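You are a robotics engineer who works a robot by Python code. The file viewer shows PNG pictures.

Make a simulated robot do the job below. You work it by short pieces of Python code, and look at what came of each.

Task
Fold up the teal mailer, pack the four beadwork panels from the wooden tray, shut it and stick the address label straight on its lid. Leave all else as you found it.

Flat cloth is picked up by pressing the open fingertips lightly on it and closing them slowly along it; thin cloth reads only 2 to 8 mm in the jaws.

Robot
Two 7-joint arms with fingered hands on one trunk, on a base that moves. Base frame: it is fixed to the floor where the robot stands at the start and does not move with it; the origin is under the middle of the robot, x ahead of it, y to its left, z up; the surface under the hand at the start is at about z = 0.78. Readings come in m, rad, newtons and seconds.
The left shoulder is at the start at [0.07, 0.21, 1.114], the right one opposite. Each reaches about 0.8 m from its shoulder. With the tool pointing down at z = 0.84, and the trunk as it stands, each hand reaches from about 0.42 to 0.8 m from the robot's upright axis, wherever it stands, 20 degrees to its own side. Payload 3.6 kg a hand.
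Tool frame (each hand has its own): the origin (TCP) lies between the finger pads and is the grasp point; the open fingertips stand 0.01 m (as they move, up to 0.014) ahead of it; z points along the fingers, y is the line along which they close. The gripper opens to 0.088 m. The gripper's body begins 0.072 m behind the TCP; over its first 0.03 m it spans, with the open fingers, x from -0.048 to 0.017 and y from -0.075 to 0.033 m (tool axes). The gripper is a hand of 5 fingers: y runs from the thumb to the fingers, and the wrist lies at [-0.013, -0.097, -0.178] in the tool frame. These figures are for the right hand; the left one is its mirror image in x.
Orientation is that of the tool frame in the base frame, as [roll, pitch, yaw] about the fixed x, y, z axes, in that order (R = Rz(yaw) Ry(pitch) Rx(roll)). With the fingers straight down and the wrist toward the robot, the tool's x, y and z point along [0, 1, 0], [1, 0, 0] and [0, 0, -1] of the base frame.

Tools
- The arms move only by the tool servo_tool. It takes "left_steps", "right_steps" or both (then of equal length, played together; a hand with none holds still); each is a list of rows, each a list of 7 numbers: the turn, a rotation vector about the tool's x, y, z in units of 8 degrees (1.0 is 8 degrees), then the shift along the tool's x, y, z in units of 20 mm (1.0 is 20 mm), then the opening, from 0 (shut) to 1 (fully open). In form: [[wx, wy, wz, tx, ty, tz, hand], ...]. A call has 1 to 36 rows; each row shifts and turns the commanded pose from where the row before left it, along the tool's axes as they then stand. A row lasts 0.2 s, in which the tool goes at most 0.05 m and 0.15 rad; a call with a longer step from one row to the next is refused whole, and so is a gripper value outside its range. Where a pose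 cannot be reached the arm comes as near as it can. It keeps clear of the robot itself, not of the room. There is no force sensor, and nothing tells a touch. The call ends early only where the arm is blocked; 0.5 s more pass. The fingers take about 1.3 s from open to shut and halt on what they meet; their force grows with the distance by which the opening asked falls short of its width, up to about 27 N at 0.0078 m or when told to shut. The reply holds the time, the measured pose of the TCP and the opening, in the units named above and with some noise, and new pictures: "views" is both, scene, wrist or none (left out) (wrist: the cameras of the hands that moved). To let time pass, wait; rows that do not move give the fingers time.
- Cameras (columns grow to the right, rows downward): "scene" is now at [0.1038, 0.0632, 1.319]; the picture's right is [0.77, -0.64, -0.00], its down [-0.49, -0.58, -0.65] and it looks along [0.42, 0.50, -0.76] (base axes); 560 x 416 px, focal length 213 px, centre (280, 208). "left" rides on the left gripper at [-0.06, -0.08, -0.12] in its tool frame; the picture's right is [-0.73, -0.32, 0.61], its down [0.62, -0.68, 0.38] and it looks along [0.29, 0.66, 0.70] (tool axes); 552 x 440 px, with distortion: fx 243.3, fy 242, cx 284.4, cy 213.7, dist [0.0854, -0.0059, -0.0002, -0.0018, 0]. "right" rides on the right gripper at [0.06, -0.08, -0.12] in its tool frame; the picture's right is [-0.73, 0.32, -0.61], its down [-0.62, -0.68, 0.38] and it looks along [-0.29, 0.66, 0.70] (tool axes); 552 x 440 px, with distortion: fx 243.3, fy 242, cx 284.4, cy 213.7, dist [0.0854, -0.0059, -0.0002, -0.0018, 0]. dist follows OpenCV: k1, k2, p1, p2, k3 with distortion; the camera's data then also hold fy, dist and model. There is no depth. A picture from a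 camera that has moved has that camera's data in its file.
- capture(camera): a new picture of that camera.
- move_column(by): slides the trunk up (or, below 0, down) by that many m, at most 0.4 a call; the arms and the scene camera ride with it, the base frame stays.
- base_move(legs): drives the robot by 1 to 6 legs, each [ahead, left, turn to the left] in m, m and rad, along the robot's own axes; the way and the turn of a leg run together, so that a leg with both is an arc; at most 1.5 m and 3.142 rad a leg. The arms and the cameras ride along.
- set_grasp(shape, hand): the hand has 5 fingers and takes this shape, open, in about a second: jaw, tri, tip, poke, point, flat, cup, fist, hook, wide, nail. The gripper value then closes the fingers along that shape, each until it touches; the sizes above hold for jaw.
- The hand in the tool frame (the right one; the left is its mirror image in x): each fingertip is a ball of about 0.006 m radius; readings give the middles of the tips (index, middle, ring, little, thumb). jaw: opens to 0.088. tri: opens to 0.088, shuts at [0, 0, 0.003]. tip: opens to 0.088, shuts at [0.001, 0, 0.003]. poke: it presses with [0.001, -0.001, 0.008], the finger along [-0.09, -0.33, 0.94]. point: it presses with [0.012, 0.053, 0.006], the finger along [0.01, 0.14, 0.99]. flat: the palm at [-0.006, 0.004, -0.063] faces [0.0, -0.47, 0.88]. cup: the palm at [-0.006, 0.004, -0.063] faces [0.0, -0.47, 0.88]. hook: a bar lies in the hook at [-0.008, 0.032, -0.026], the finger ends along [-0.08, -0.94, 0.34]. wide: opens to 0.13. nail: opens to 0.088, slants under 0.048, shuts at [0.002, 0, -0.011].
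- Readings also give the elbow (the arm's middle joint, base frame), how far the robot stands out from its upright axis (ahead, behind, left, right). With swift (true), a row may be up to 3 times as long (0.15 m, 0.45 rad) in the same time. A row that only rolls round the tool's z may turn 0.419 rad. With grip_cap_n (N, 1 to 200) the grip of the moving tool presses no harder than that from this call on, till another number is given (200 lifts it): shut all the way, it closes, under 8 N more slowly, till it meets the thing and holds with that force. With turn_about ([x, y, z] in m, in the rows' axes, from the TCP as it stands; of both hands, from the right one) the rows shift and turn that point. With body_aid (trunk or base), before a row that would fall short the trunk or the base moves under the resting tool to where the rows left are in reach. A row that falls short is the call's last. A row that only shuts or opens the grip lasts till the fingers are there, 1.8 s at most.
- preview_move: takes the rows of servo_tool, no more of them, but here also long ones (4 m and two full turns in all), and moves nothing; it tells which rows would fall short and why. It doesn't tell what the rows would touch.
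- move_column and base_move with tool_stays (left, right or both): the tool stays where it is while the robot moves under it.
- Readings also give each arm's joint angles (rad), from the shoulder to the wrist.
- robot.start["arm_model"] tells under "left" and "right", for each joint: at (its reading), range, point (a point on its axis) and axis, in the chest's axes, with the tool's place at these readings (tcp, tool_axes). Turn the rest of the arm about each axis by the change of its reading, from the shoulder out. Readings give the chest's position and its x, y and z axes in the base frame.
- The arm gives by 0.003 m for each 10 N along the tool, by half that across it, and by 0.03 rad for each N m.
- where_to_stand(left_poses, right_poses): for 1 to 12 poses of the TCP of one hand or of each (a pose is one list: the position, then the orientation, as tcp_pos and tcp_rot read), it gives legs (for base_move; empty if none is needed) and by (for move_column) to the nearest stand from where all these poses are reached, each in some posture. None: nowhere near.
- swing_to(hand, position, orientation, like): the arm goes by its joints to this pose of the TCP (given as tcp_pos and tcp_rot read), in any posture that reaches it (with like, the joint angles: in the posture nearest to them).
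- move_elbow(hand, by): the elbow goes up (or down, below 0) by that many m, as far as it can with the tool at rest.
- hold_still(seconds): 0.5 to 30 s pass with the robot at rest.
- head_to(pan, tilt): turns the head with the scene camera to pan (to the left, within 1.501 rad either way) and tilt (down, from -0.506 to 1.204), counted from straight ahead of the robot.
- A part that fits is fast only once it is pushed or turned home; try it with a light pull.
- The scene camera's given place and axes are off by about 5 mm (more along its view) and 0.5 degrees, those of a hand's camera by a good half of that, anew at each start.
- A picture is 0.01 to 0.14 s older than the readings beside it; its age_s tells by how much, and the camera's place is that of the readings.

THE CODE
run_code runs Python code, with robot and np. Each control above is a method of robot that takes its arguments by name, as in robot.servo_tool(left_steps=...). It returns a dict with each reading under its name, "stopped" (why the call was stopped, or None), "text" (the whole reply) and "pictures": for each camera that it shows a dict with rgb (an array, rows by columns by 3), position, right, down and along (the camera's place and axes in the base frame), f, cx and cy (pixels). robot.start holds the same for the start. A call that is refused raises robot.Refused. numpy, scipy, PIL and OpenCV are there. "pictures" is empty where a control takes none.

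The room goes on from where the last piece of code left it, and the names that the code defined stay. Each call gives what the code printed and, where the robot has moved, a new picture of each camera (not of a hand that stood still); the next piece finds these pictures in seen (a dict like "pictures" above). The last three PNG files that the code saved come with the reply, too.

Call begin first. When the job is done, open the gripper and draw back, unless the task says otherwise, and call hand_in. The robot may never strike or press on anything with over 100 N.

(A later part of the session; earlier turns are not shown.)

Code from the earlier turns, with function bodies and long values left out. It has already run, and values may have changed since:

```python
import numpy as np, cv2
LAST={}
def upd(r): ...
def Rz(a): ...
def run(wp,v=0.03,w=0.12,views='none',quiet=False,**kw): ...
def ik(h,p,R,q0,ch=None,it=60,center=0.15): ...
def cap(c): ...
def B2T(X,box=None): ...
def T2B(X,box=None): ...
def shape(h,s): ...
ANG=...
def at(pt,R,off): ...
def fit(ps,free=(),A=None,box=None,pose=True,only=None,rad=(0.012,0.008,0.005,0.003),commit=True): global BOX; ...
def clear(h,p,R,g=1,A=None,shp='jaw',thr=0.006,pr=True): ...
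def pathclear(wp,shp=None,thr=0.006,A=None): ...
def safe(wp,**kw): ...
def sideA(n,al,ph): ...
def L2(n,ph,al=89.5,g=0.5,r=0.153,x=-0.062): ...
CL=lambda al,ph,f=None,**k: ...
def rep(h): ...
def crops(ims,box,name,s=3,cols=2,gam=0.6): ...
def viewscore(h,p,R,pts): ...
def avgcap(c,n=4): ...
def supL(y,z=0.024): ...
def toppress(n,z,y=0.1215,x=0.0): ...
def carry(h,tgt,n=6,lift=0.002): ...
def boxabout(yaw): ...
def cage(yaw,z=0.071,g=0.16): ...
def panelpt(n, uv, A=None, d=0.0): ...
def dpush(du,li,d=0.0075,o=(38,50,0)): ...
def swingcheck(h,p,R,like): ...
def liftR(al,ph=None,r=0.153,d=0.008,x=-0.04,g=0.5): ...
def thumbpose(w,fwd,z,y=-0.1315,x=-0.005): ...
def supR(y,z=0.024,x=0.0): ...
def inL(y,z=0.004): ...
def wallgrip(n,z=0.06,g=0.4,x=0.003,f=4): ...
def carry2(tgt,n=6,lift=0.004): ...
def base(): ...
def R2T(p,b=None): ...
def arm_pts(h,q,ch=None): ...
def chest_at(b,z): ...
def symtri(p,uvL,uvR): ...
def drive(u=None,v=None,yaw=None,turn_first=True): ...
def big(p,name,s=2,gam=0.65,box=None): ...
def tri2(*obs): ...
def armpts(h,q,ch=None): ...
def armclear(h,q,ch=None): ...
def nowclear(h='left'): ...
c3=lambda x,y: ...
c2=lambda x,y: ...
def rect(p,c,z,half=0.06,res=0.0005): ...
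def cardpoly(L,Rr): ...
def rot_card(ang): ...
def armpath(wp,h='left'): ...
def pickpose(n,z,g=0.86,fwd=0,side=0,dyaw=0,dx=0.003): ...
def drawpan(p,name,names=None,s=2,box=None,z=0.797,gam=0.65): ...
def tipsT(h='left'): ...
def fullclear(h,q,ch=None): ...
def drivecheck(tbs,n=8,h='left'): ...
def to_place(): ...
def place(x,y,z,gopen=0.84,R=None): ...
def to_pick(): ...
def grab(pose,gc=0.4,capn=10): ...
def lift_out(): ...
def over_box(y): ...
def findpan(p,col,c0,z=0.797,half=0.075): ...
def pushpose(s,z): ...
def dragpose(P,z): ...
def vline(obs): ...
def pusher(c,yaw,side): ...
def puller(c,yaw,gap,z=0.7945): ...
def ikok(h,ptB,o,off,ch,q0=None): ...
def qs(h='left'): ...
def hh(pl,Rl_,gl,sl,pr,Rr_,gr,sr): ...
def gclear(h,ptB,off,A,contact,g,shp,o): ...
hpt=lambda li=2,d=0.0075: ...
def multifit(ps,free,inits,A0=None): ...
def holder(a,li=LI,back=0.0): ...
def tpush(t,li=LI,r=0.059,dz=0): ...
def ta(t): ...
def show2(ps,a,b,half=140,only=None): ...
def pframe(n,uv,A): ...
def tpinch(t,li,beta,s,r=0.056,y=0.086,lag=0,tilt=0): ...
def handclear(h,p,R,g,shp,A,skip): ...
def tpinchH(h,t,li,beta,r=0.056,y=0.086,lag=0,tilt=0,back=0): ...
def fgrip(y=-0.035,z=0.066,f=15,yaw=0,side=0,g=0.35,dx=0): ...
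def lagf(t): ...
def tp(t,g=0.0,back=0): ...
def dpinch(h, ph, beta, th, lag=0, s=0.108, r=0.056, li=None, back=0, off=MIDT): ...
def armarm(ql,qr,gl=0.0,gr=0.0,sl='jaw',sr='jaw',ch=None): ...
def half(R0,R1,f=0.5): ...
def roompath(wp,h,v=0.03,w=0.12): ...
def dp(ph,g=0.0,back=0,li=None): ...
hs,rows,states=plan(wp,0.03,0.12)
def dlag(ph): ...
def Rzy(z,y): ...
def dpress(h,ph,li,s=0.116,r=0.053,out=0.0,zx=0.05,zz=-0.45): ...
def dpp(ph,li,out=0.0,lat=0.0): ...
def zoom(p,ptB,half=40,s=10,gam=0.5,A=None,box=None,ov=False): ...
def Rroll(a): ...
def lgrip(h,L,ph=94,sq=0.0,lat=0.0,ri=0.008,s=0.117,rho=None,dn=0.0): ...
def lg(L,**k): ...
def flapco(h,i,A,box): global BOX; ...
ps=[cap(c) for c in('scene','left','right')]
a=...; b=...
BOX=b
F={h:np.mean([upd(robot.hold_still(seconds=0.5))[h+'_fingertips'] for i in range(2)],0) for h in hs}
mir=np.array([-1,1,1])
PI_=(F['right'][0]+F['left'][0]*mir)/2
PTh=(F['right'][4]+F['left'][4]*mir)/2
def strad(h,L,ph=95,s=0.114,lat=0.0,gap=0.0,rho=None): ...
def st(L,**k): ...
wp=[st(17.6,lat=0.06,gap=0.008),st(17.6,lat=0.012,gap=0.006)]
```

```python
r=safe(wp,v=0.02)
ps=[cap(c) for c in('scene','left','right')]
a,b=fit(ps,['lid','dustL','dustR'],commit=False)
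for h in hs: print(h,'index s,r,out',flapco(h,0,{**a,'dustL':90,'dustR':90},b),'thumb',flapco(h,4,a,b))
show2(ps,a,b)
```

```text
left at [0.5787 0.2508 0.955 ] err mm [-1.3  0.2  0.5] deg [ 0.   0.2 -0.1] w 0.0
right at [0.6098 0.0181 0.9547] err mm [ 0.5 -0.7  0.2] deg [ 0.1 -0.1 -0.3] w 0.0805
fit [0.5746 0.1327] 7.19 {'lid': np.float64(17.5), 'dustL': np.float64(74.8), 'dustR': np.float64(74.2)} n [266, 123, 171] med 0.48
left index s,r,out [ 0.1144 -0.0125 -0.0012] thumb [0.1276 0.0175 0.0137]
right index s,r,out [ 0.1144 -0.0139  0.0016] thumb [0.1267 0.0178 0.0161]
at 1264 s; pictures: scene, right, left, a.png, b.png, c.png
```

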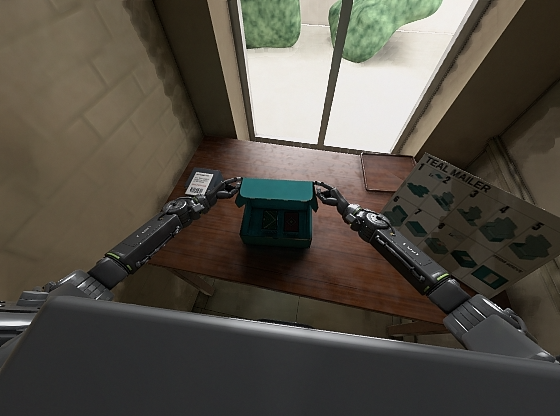

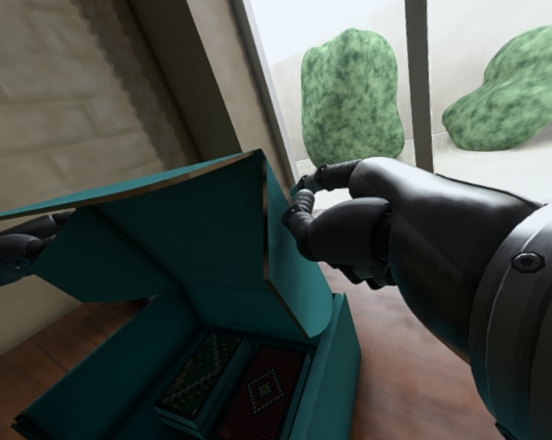

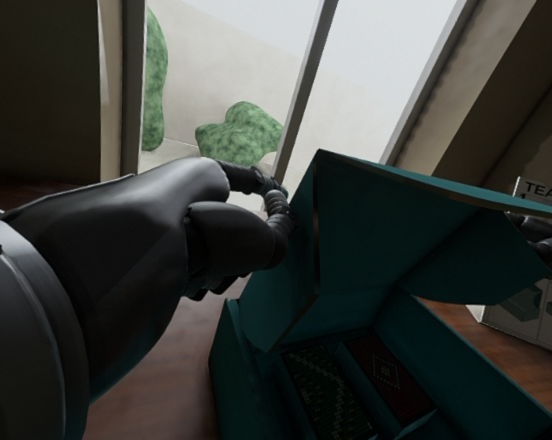

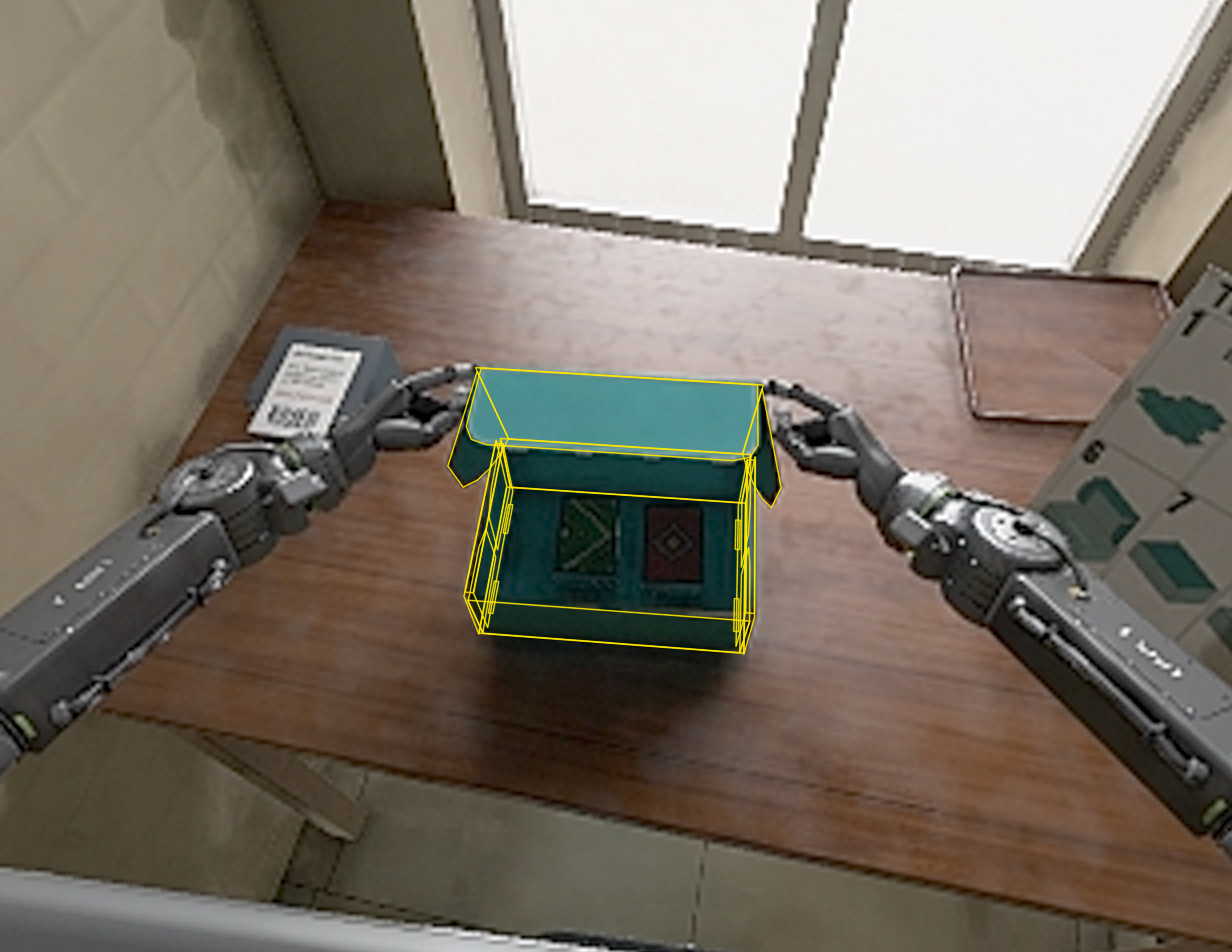

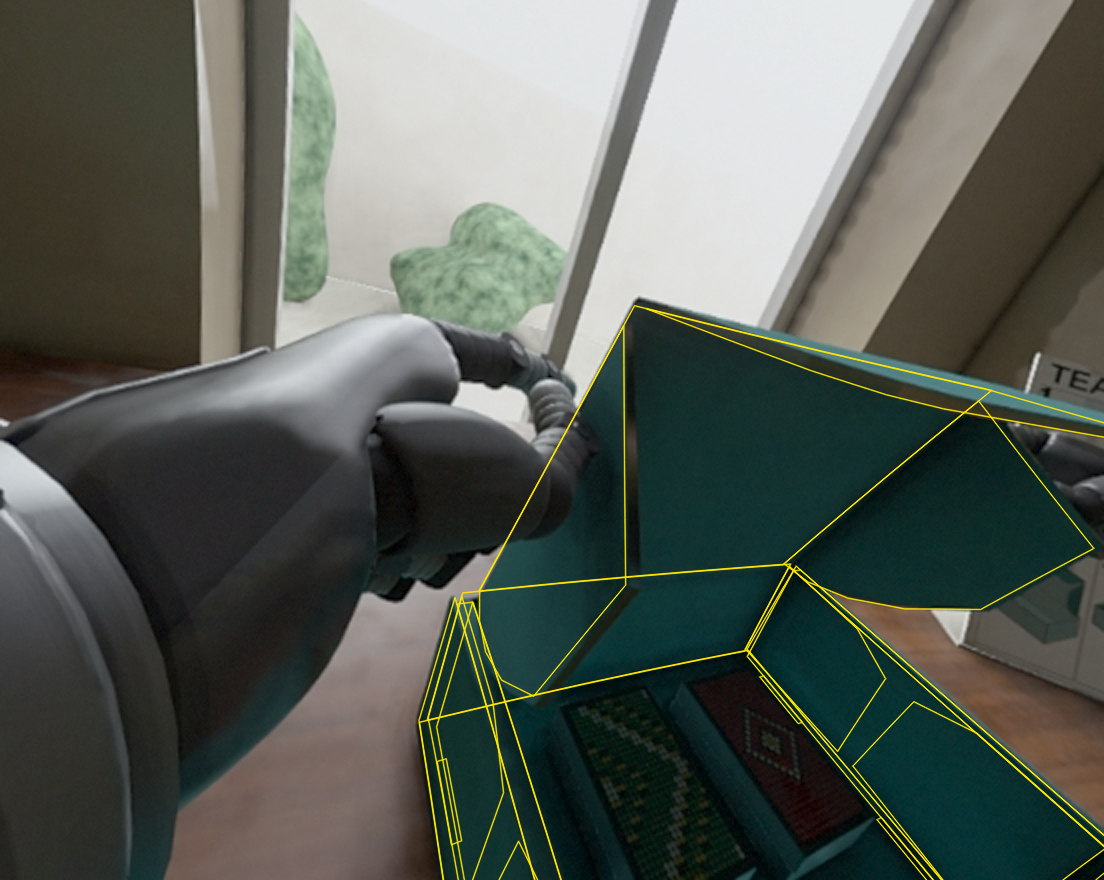

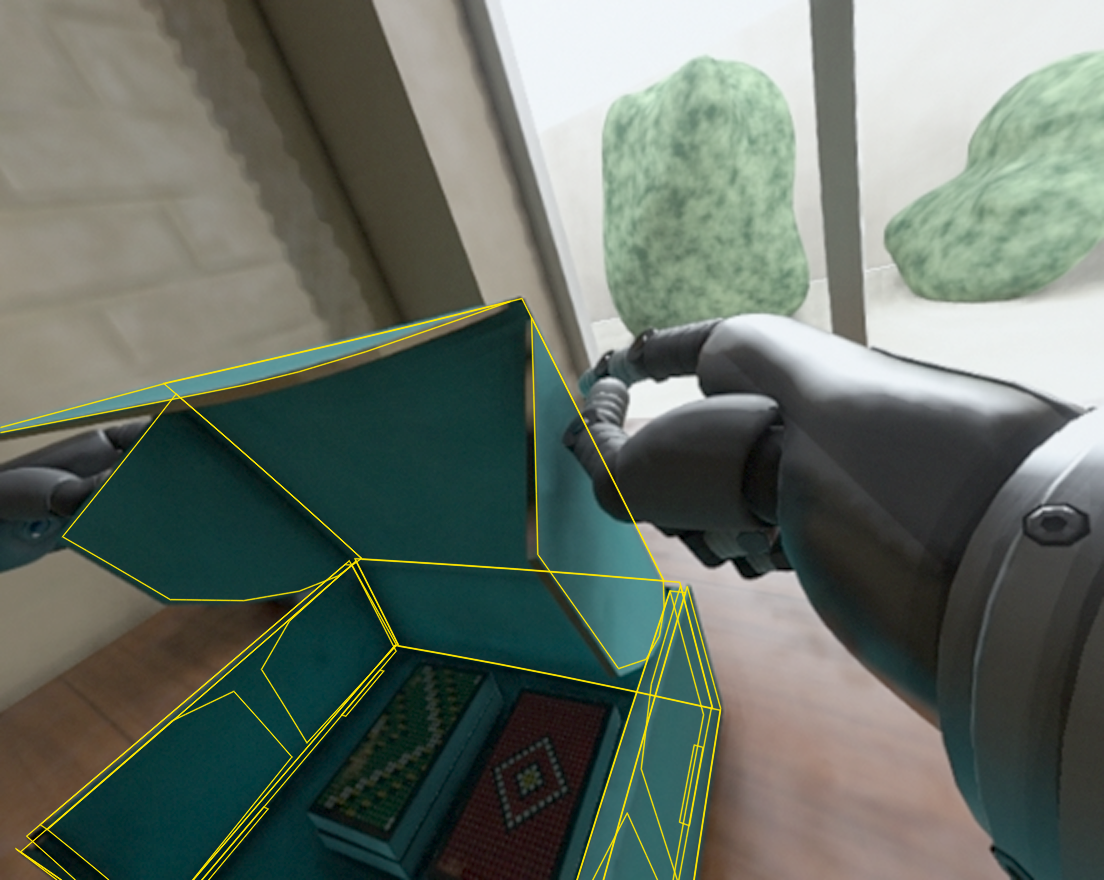

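```python
BOX=b;ANG.update(a)
r=safe([st(17.5,lat=0.010,gap=0.001)],v=0.003)
est=dict(dustL=78,dustR=78,lid=17.5)
for lat in(0.005,0.002,0.0):
    r=safe([st(17.5,lat=lat,gap=0.001)],v=0.002,quiet=True)
    ps=[cap(c) for c in('scene','left','right')]
    a,b=multifit(ps,['lid','dustL','dustR'],[(dict(est,dustL=est['dustL']+d,dustR=est['dustR']+d),BOX) for d in(4,10)])
    est={k:a[k] for k in est};print(lat)
    if (a['dustL']+a['dustR'])/2>91: break
for h in hs: print(h,'index s,r,out',flapco(h,0,{**a,'dustL':90,'dustR':90},b),'thumb',flapco(h,4,a,b))
show2(ps,a,b)
```

```text
left at [0.5741 0.2489 0.9537] err mm [-1.5  0.8  0.4] deg [ 0.1  0.1 -0.1] w 0.0
right at [0.6052 0.0211 0.9533] err mm [ 0.9 -0.  -0. ] deg [-0.  -0.2 -0.3] w 0.0805
fit [0.5746 0.1326] 7.23 {'lid': (17.7), 'dustL': (82.7), 'dustR': (82.5)} n [260, 161, 189] med 0.51
fit [0.5746 0.1326] 7.23 {'lid': (17.7), 'dustL': (82.8), 'dustR': (82.5)} n [260, 160, 188] med 0.54
0.005
fit [0.5752 0.1333] 7.11 {'lid': (17.8), 'dustL': (89.0), 'dustR': (86.1)} n [268, 161, 218] med 0.59
fit [0.5752 0.1332] 7.11 {'lid': (17.8), 'dustL': (88.5), 'dustR': (86.0)} n [269, 158, 219] med 0.6
0.002
fit [0.5752 0.1321] 7.04 {'lid': (17.2), 'dustL': (89.6), 'dustR': (89.8)} n [268, 157, 216] med 0.56
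fit [0.5753 0.1321] 7.06 {'lid': (17.2), 'dustL': (89.7), 'dustR': (88.8)} n [267, 157, 216] med 0.56
0.0
left index s,r,out [ 0.1132 -0.0065 -0.0107] thumb [0.1262 0.0195 0.0082]
right index s,r,out [ 0.1131 -0.009  -0.0112] thumb [0.1264 0.0156 0.0082]
at 1267 s; pictures: scene, right, left, a.png, b.png, c.png
```

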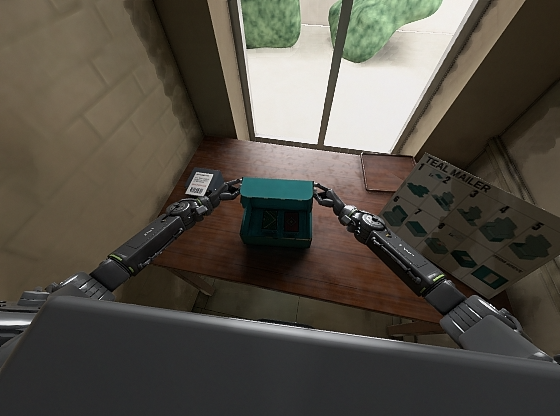

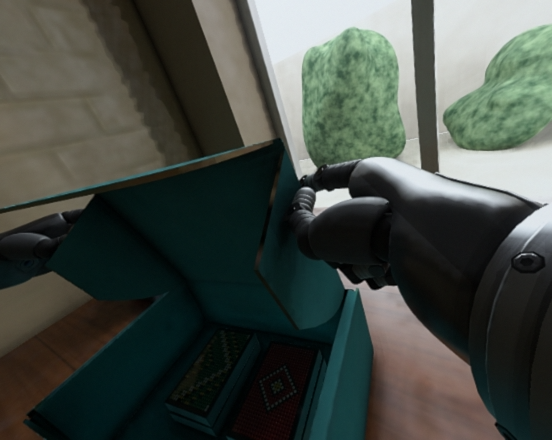

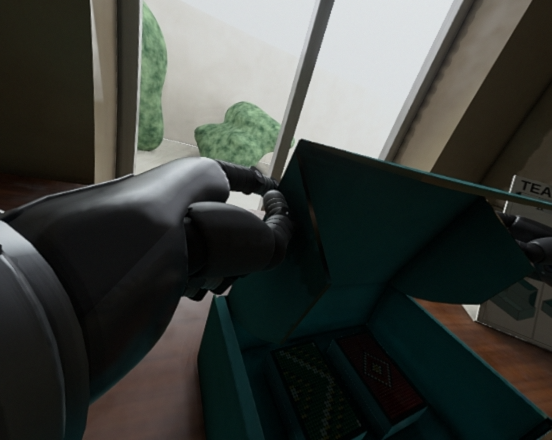

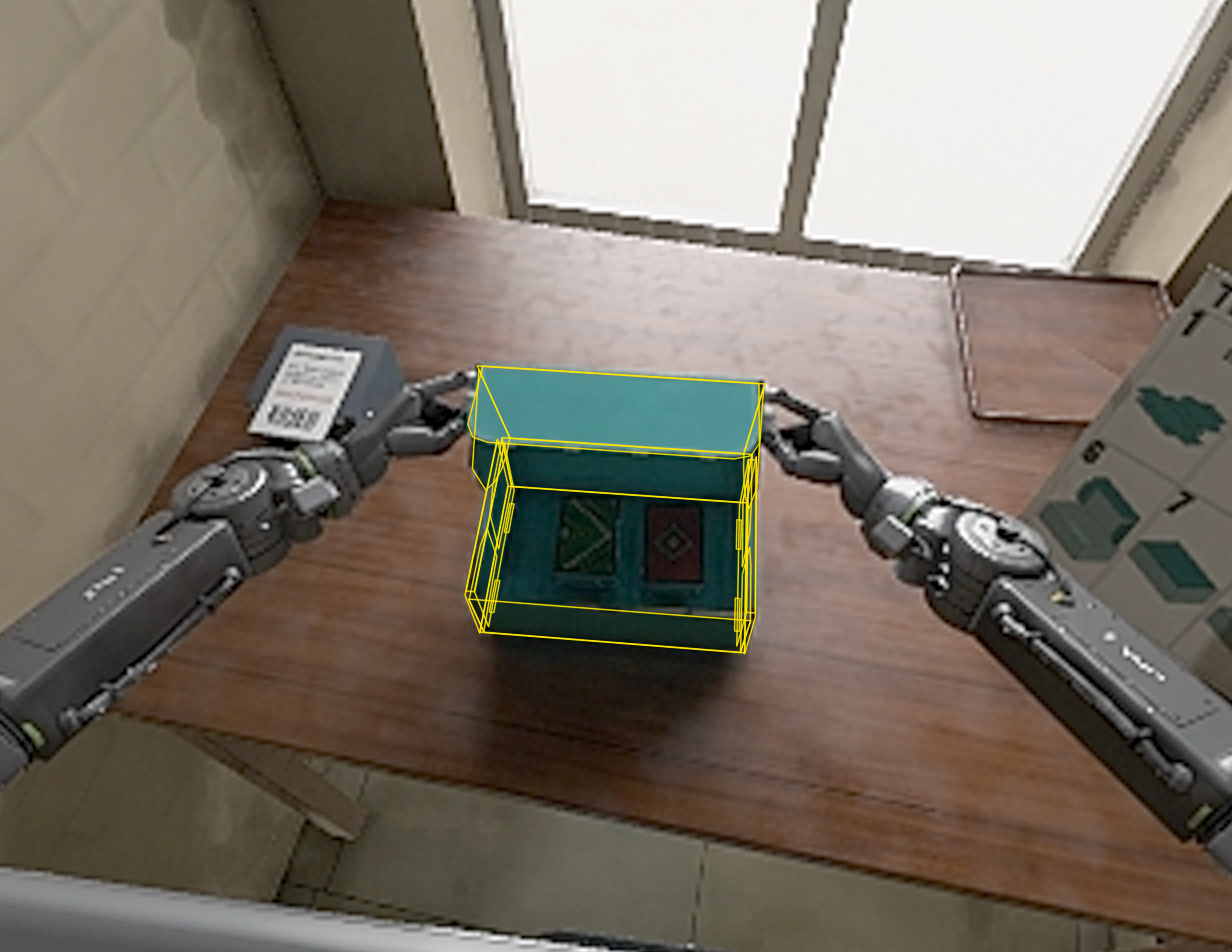

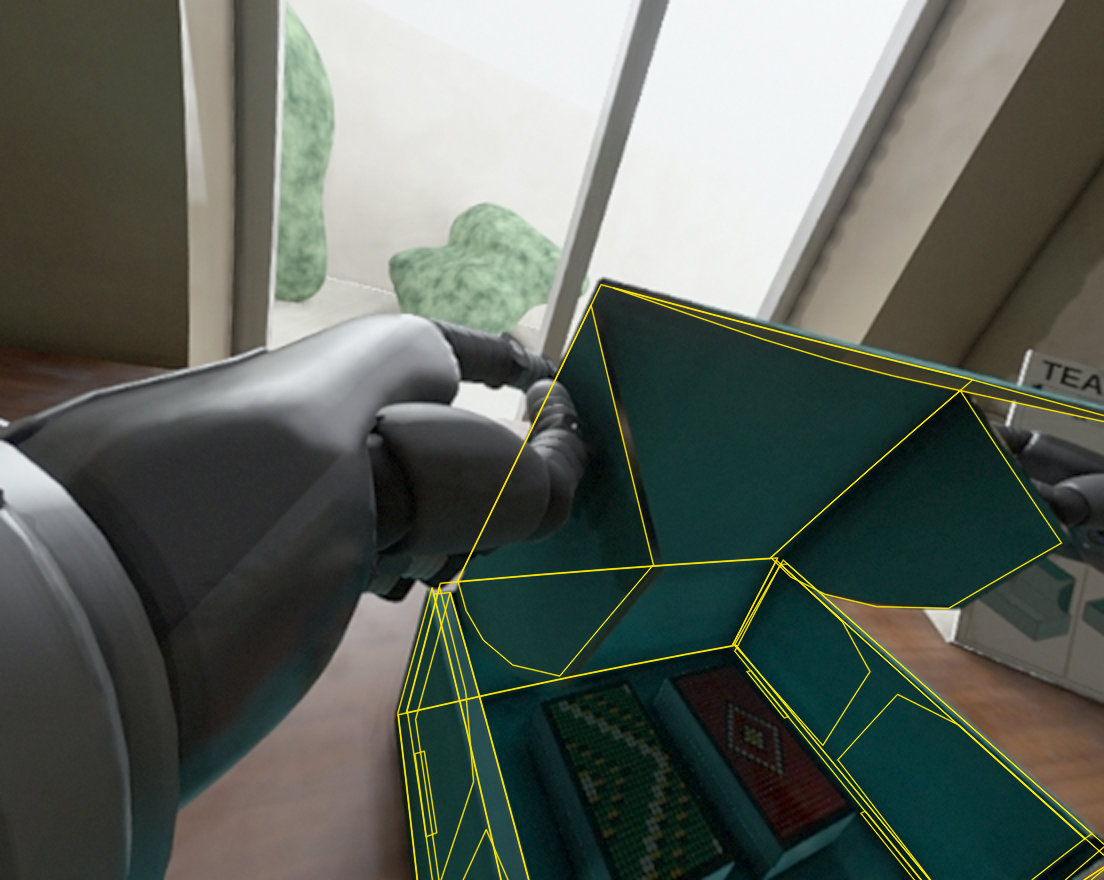

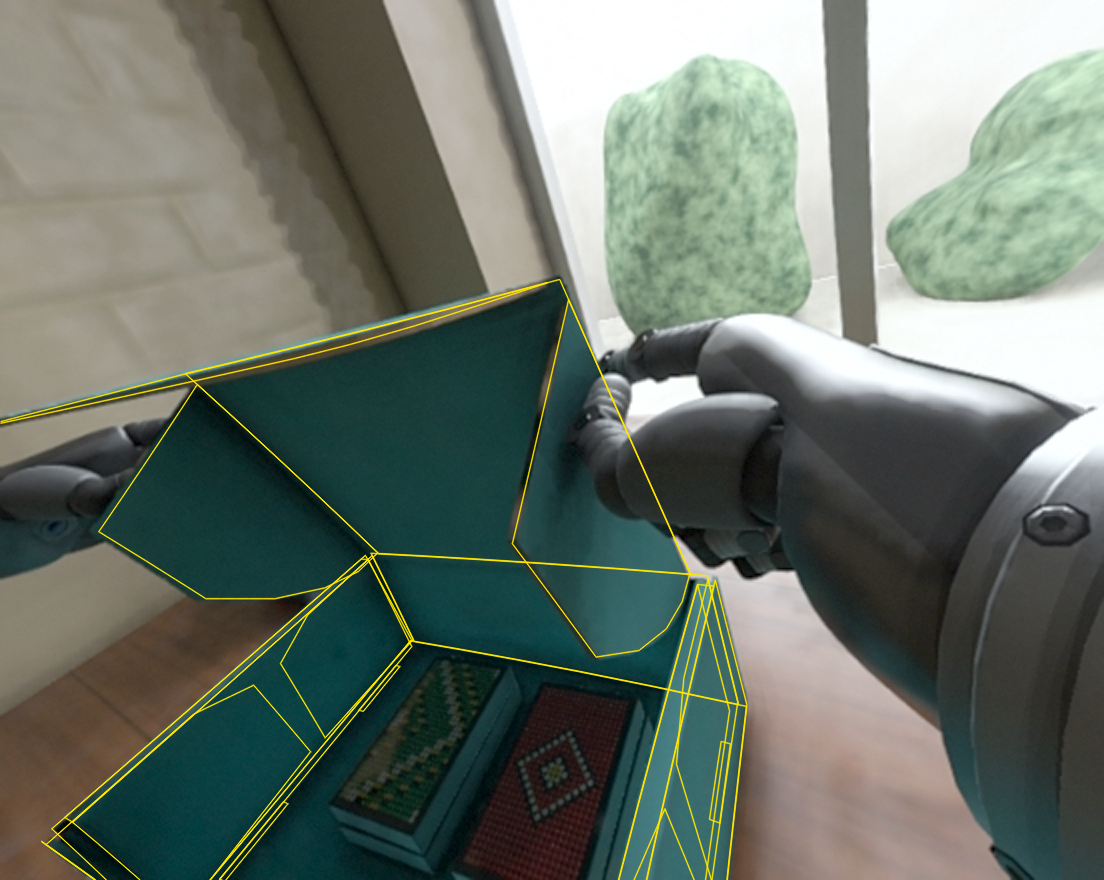

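```python
r=safe([st(17.5,lat=-0.0015,gap=0.001)]+[st(L,lat=-0.0015,s=s) for L,s in((20,0.1135),(24,0.1125),(28,0.1115),(32,0.111),(37,0.1105))],v=0.006)
ps=[cap(c) for c in('scene','left','right')]
a,b=multifit(ps,['lid','dustL','dustR'],[(dict(dustL=93,dustR=93,lid=l),dict(c=BOX['c']+[dx,0],yaw=7)) for l,dx in((36,0),(31,-0.008),(26,-0.018))])
for h in hs: print(h,'index s,r,out',flapco(h,0,{**a,'dustL':90,'dustR':90},b),'thumb',flapco(h,4,a,b))
show2(ps,a,b)
```

```text
left at [0.55   0.2338 0.9246] err mm [-1.   0.5  1. ] deg [-0.1  0.2 -0.2] w 0.081
right at [0.5781 0.0284 0.9235] err mm [ 1.3 -0.9 -0.1] deg [ 0.2  0.2 -0.3] w 0.0
fit [0.5752 0.1319] 6.18 {'lid': (35.9), 'dustL': (84.3), 'dustR': (94.1)} n [214, 133, 183] med 0.59
fit [0.5718 0.1314] 6.42 {'lid': (34.5), 'dustL': (95.1), 'dustR': (93.6)} n [174, 159, 172] med 0.55
fit [0.5721 0.1314] 6.43 {'lid': (34.8), 'dustL': (95.9), 'dustR': (93.3)} n [182, 157, 164] med 0.57
left index s,r,out [ 0.1138 -0.0043 -0.0117] thumb [0.1263 0.0228 0.0028]
right index s,r,out [ 0.1094 -0.0087 -0.0149] thumb [0.1228 0.0185 0.0058]
at 1270 s; pictures: scene, right, left, a.png, b.png, c.png
```

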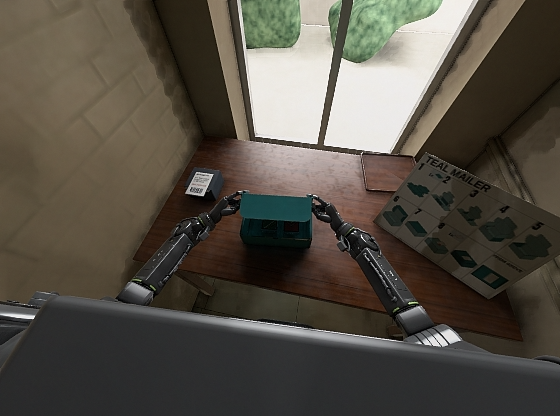

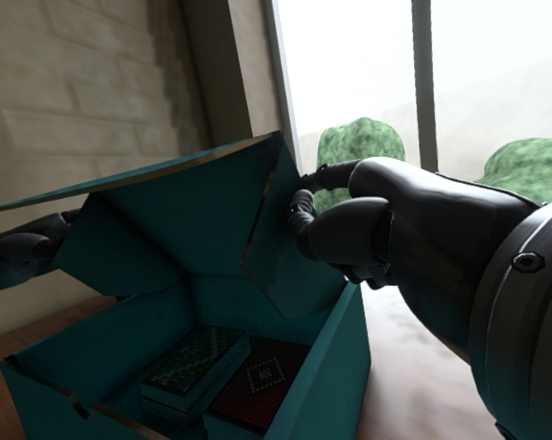

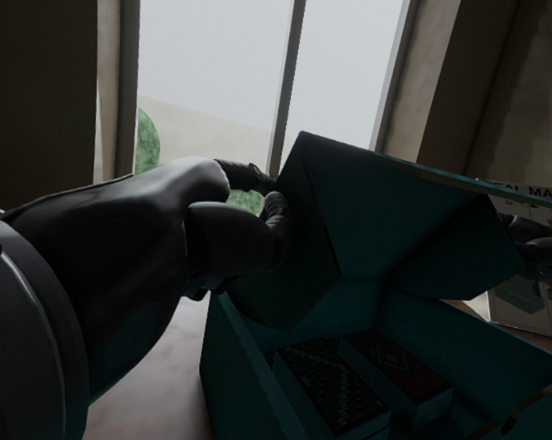

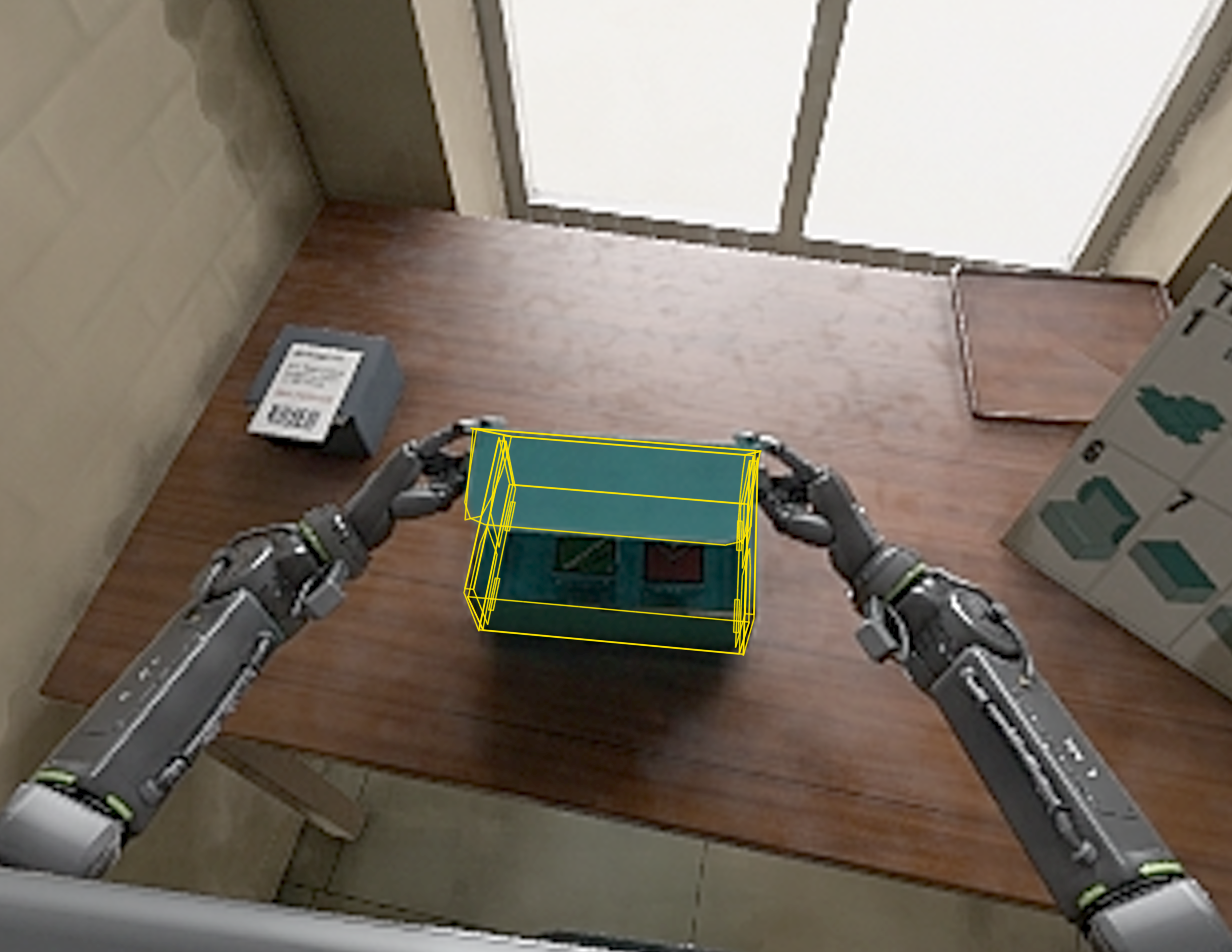

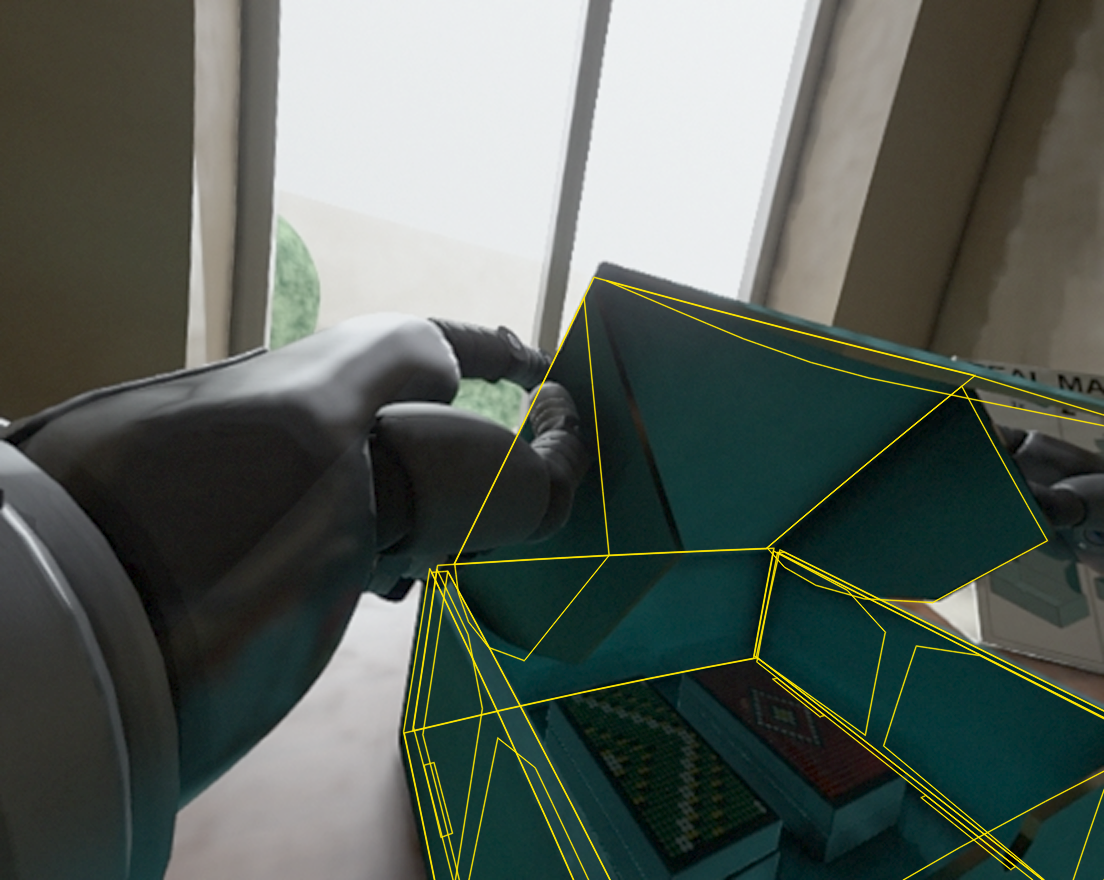

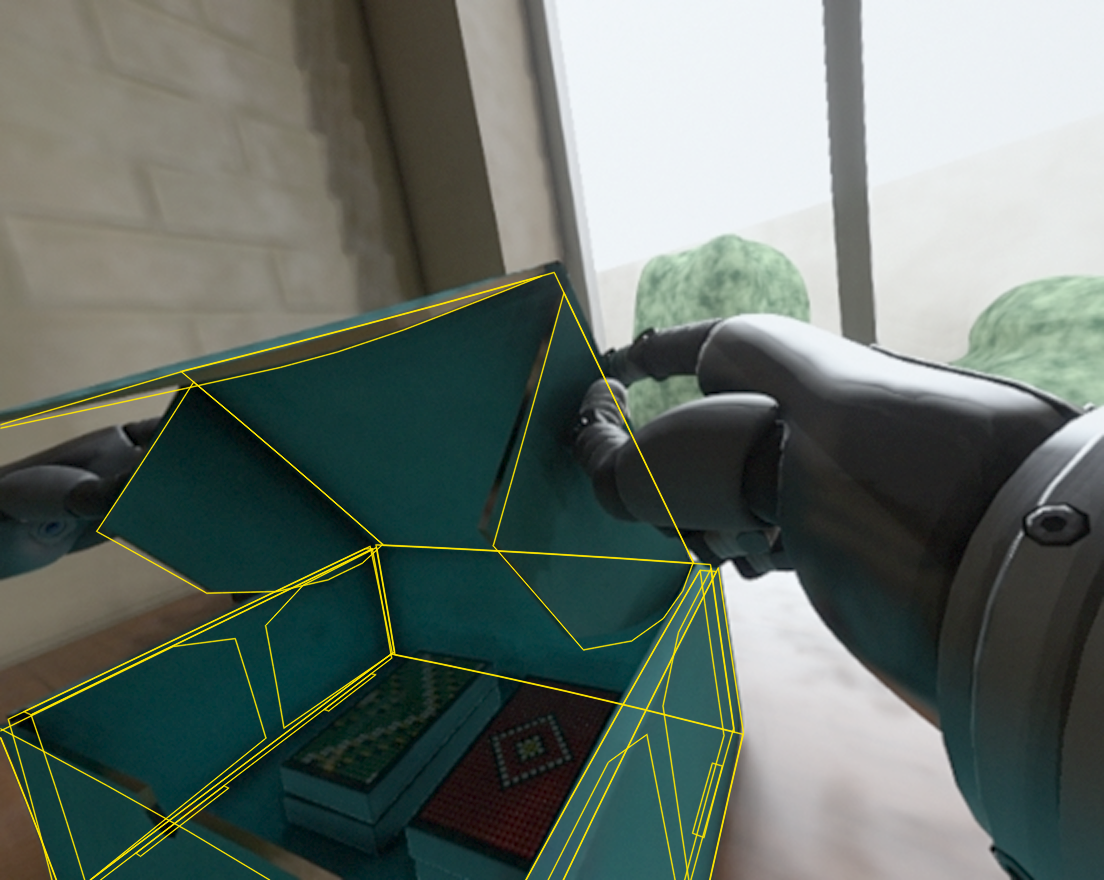

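```python
r=safe([st(L,lat=la,s=s) for L,s,la in((42,0.110,-0.001),(47,0.1095,-0.001),(53,0.109,-0.0005))],v=0.007)
ps=[cap(c) for c in('scene','left','right')]
a,b=multifit(ps,['lid','dustL','dustR'],[(dict(dustL=94,dustR=93,lid=l),dict(c=BOX['c']+[dx,0],yaw=6.5)) for l,dx in((51,-0.003),(48,-0.008),(45,-0.014))])
show2(ps,a,b)
```

```text
left at [0.531  0.2337 0.9002] err mm [-1.5  1.5  1. ] deg [-0.3  0.1 -0.4] w 0.081
right at [0.5608 0.0247 0.8989] err mm [ 2.2 -1.1 -0.3] deg [ 0.1  0.  -0.3] w 0.0805
fit [0.5712 0.1317] 7.17 {'lid': (49.4), 'dustL': (94.1), 'dustR': (82.6)} n [226, 103, 156] med 0.62
fit [0.5712 0.1317] 7.11 {'lid': (49.4), 'dustL': (94.7), 'dustR': (86.2)} n [219, 104, 155] med 0.62
fit [0.571  0.1317] 7.07 {'lid': (49.4), 'dustL': (94.5), 'dustR': (94.8)} n [215, 99, 158] med 0.58
at 1272 s; pictures: scene, right, left, a.png, b.png, c.png
```

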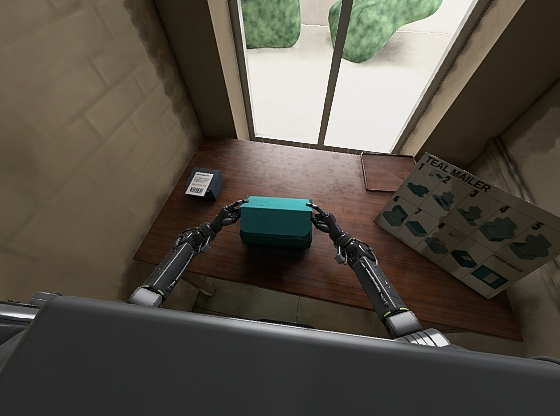

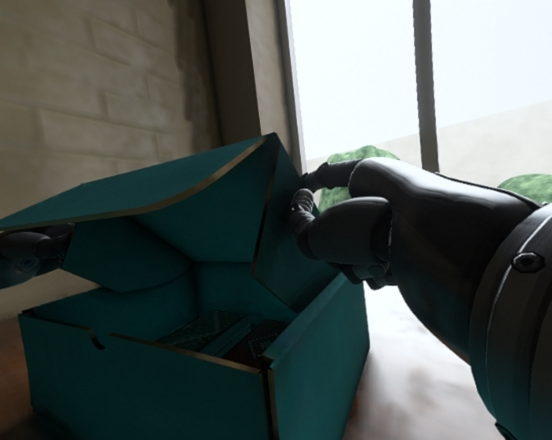

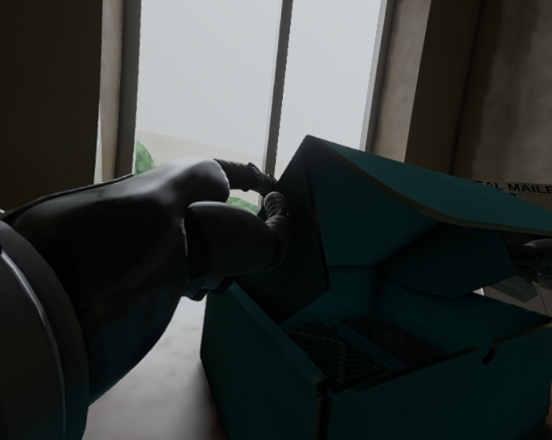

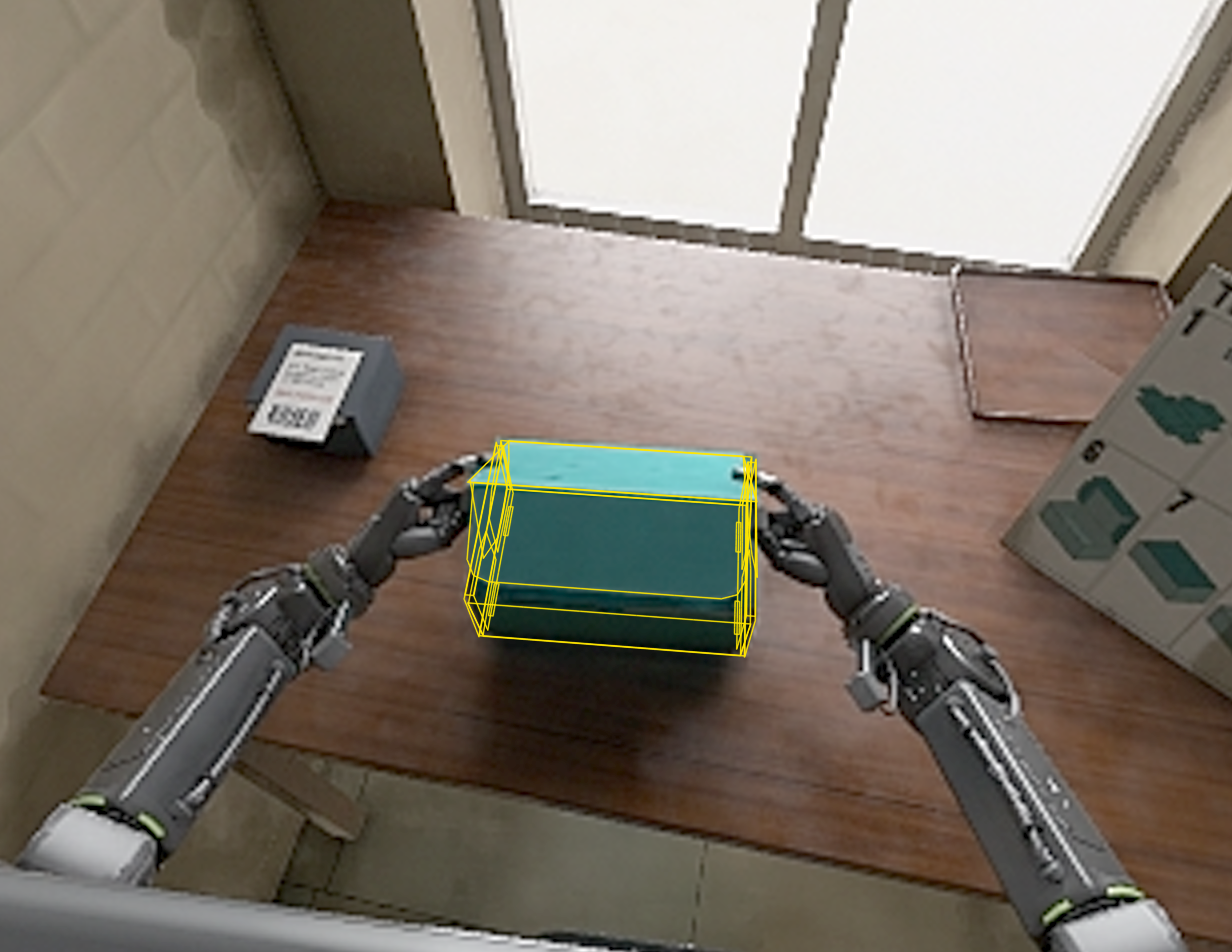

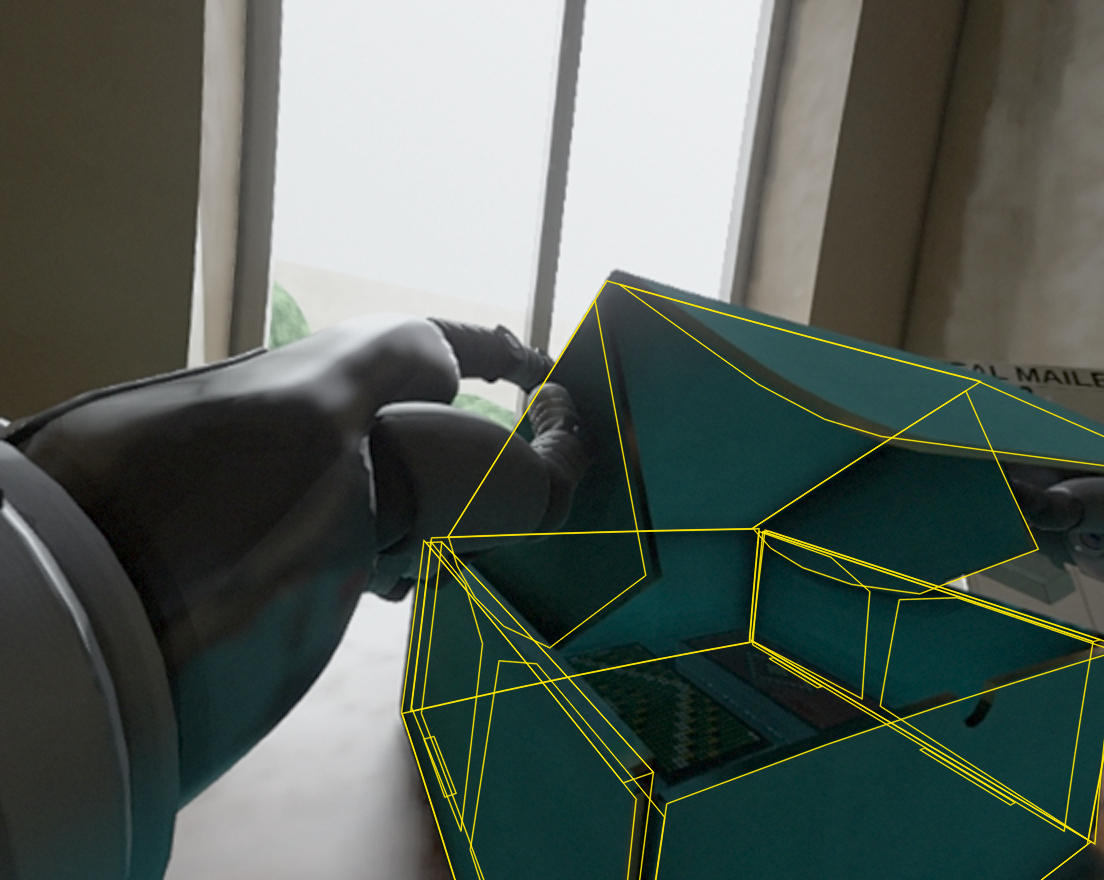

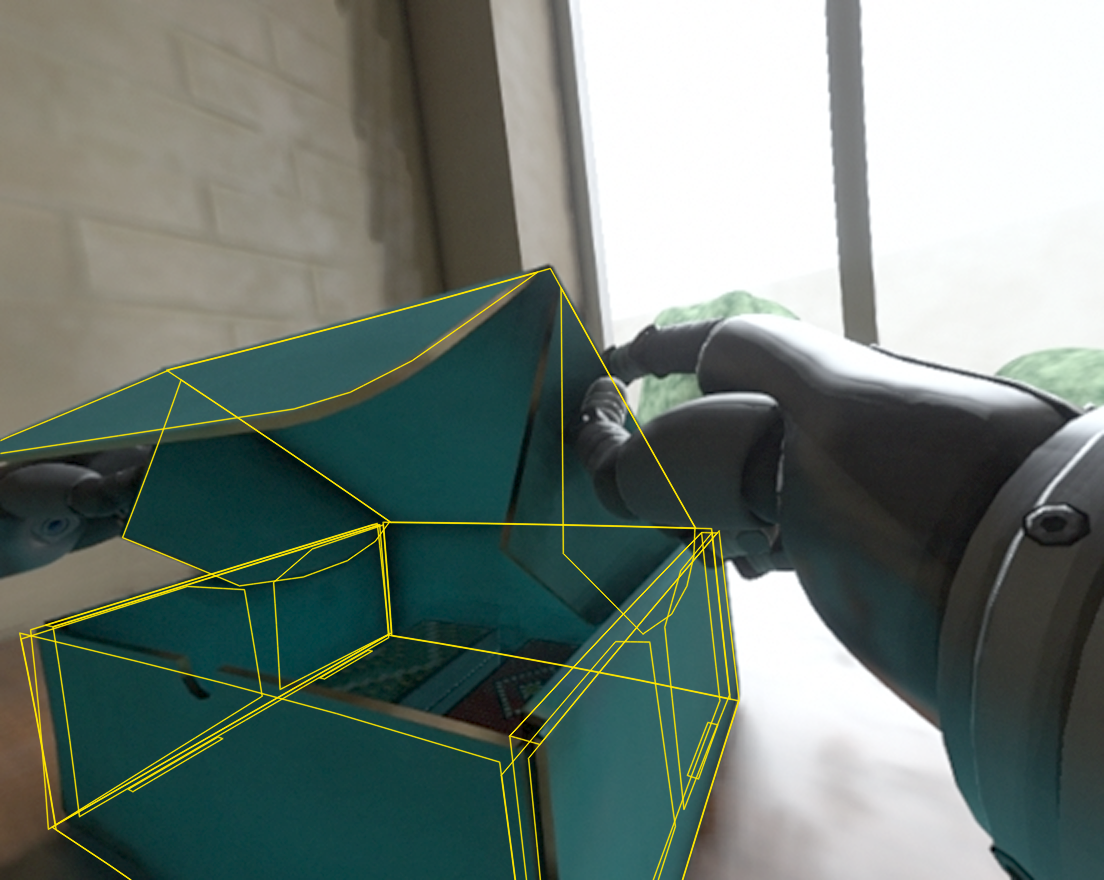

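```python
wp=[st(L,lat=la,s=s) for L,s,la in((58,0.109,0.0005),(64,0.109,0.0015),(71,0.109,0.002))]
pathclear(wp,thr=0.008,A=dict(lid=67,dustL=90,dustR=90));roompath(wp,'left');roompath(wp,'right')
r=safe(wp,v=0.007)
ANG['front']=89.5
ps=[cap(c) for c in('scene','left','right')]
a,b=multifit(ps,['lid','tuck'],[(dict(dustL=92,dustR=92,lid=l),dict(c=BOX['c']+[dx,0],yaw=7)) for l,dx in((67,-0.004),(64,-0.008))])
r=safe([st(L,lat=la,s=s) for L,s,la in((66,0.109,0.004),(58,0.109,0.005),(50,0.109,0.005),(44,0.109,0.005))],v=0.006)
ps=[cap(c) for c in('scene','left','right')]
a,b=multifit(ps,['lid','tuck'],[(dict(dustL=90,dustR=90,lid=l),b) for l in(42,46,50,55,60)])
show2(ps,a,b)
```

```text
left 3 {'index-lid': (-5, 2), 'index-dustL': (-4, 2), 'thumb-lid': (0, 1), 'thumb-dustL': (0, 1)}
right 3 {'index-lid': (-5, 2), 'index-dustR': (-4, 2), 'thumb-lid': (0, 1), 'thumb-dustR': (0, 1)}
left wall 0.226 dispenser 0.108 table 0.022
right wall 0.399 dispenser 0.365 table 0.022
left at [0.5158 0.2332 0.8695] err mm [-1.3 -0.   1.8] deg [-0.2  0.1 -0.2] w 0.081
right at [0.5446 0.021  0.8663] err mm [ 0.6  0.  -1.4] deg [ 0.2  0.1 -0.3] w 0.0805
fit [0.5707 0.1303] 6.66 {'lid': (67.9), 'tuck': (75.6)} n [249, 87, 145] med 0.54
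fit [0.5703 0.1303] 6.84 {'lid': (67.9), 'tuck': (75.1)} n [251, 80, 135] med 0.45
left at [0.5401 0.239  0.9127] err mm [-1.8  0.2 -0.3] deg [0.1 0.  0.1] w 0.0001
right at [0.5694 0.0217 0.9109] err mm [ 0.1 -0.  -2.1] deg [-0.1  0.  -0.2] w 0.0805
fit [0.5699 0.1319] 6.97 {'lid': (54.9), 'tuck': (70.7)} n [253, 82, 145] med 0.54
fit [0.57   0.1319] 6.94 {'lid': (54.9), 'tuck': (69.4)} n [252, 83, 143] med 0.53
fit [0.5701 0.1321] 6.78 {'lid': (54.7), 'tuck': (43.4)} n [224, 93, 150] med 0.56
at 1276 s; pictures: scene, right, left, a.png, b.png, c.png
```

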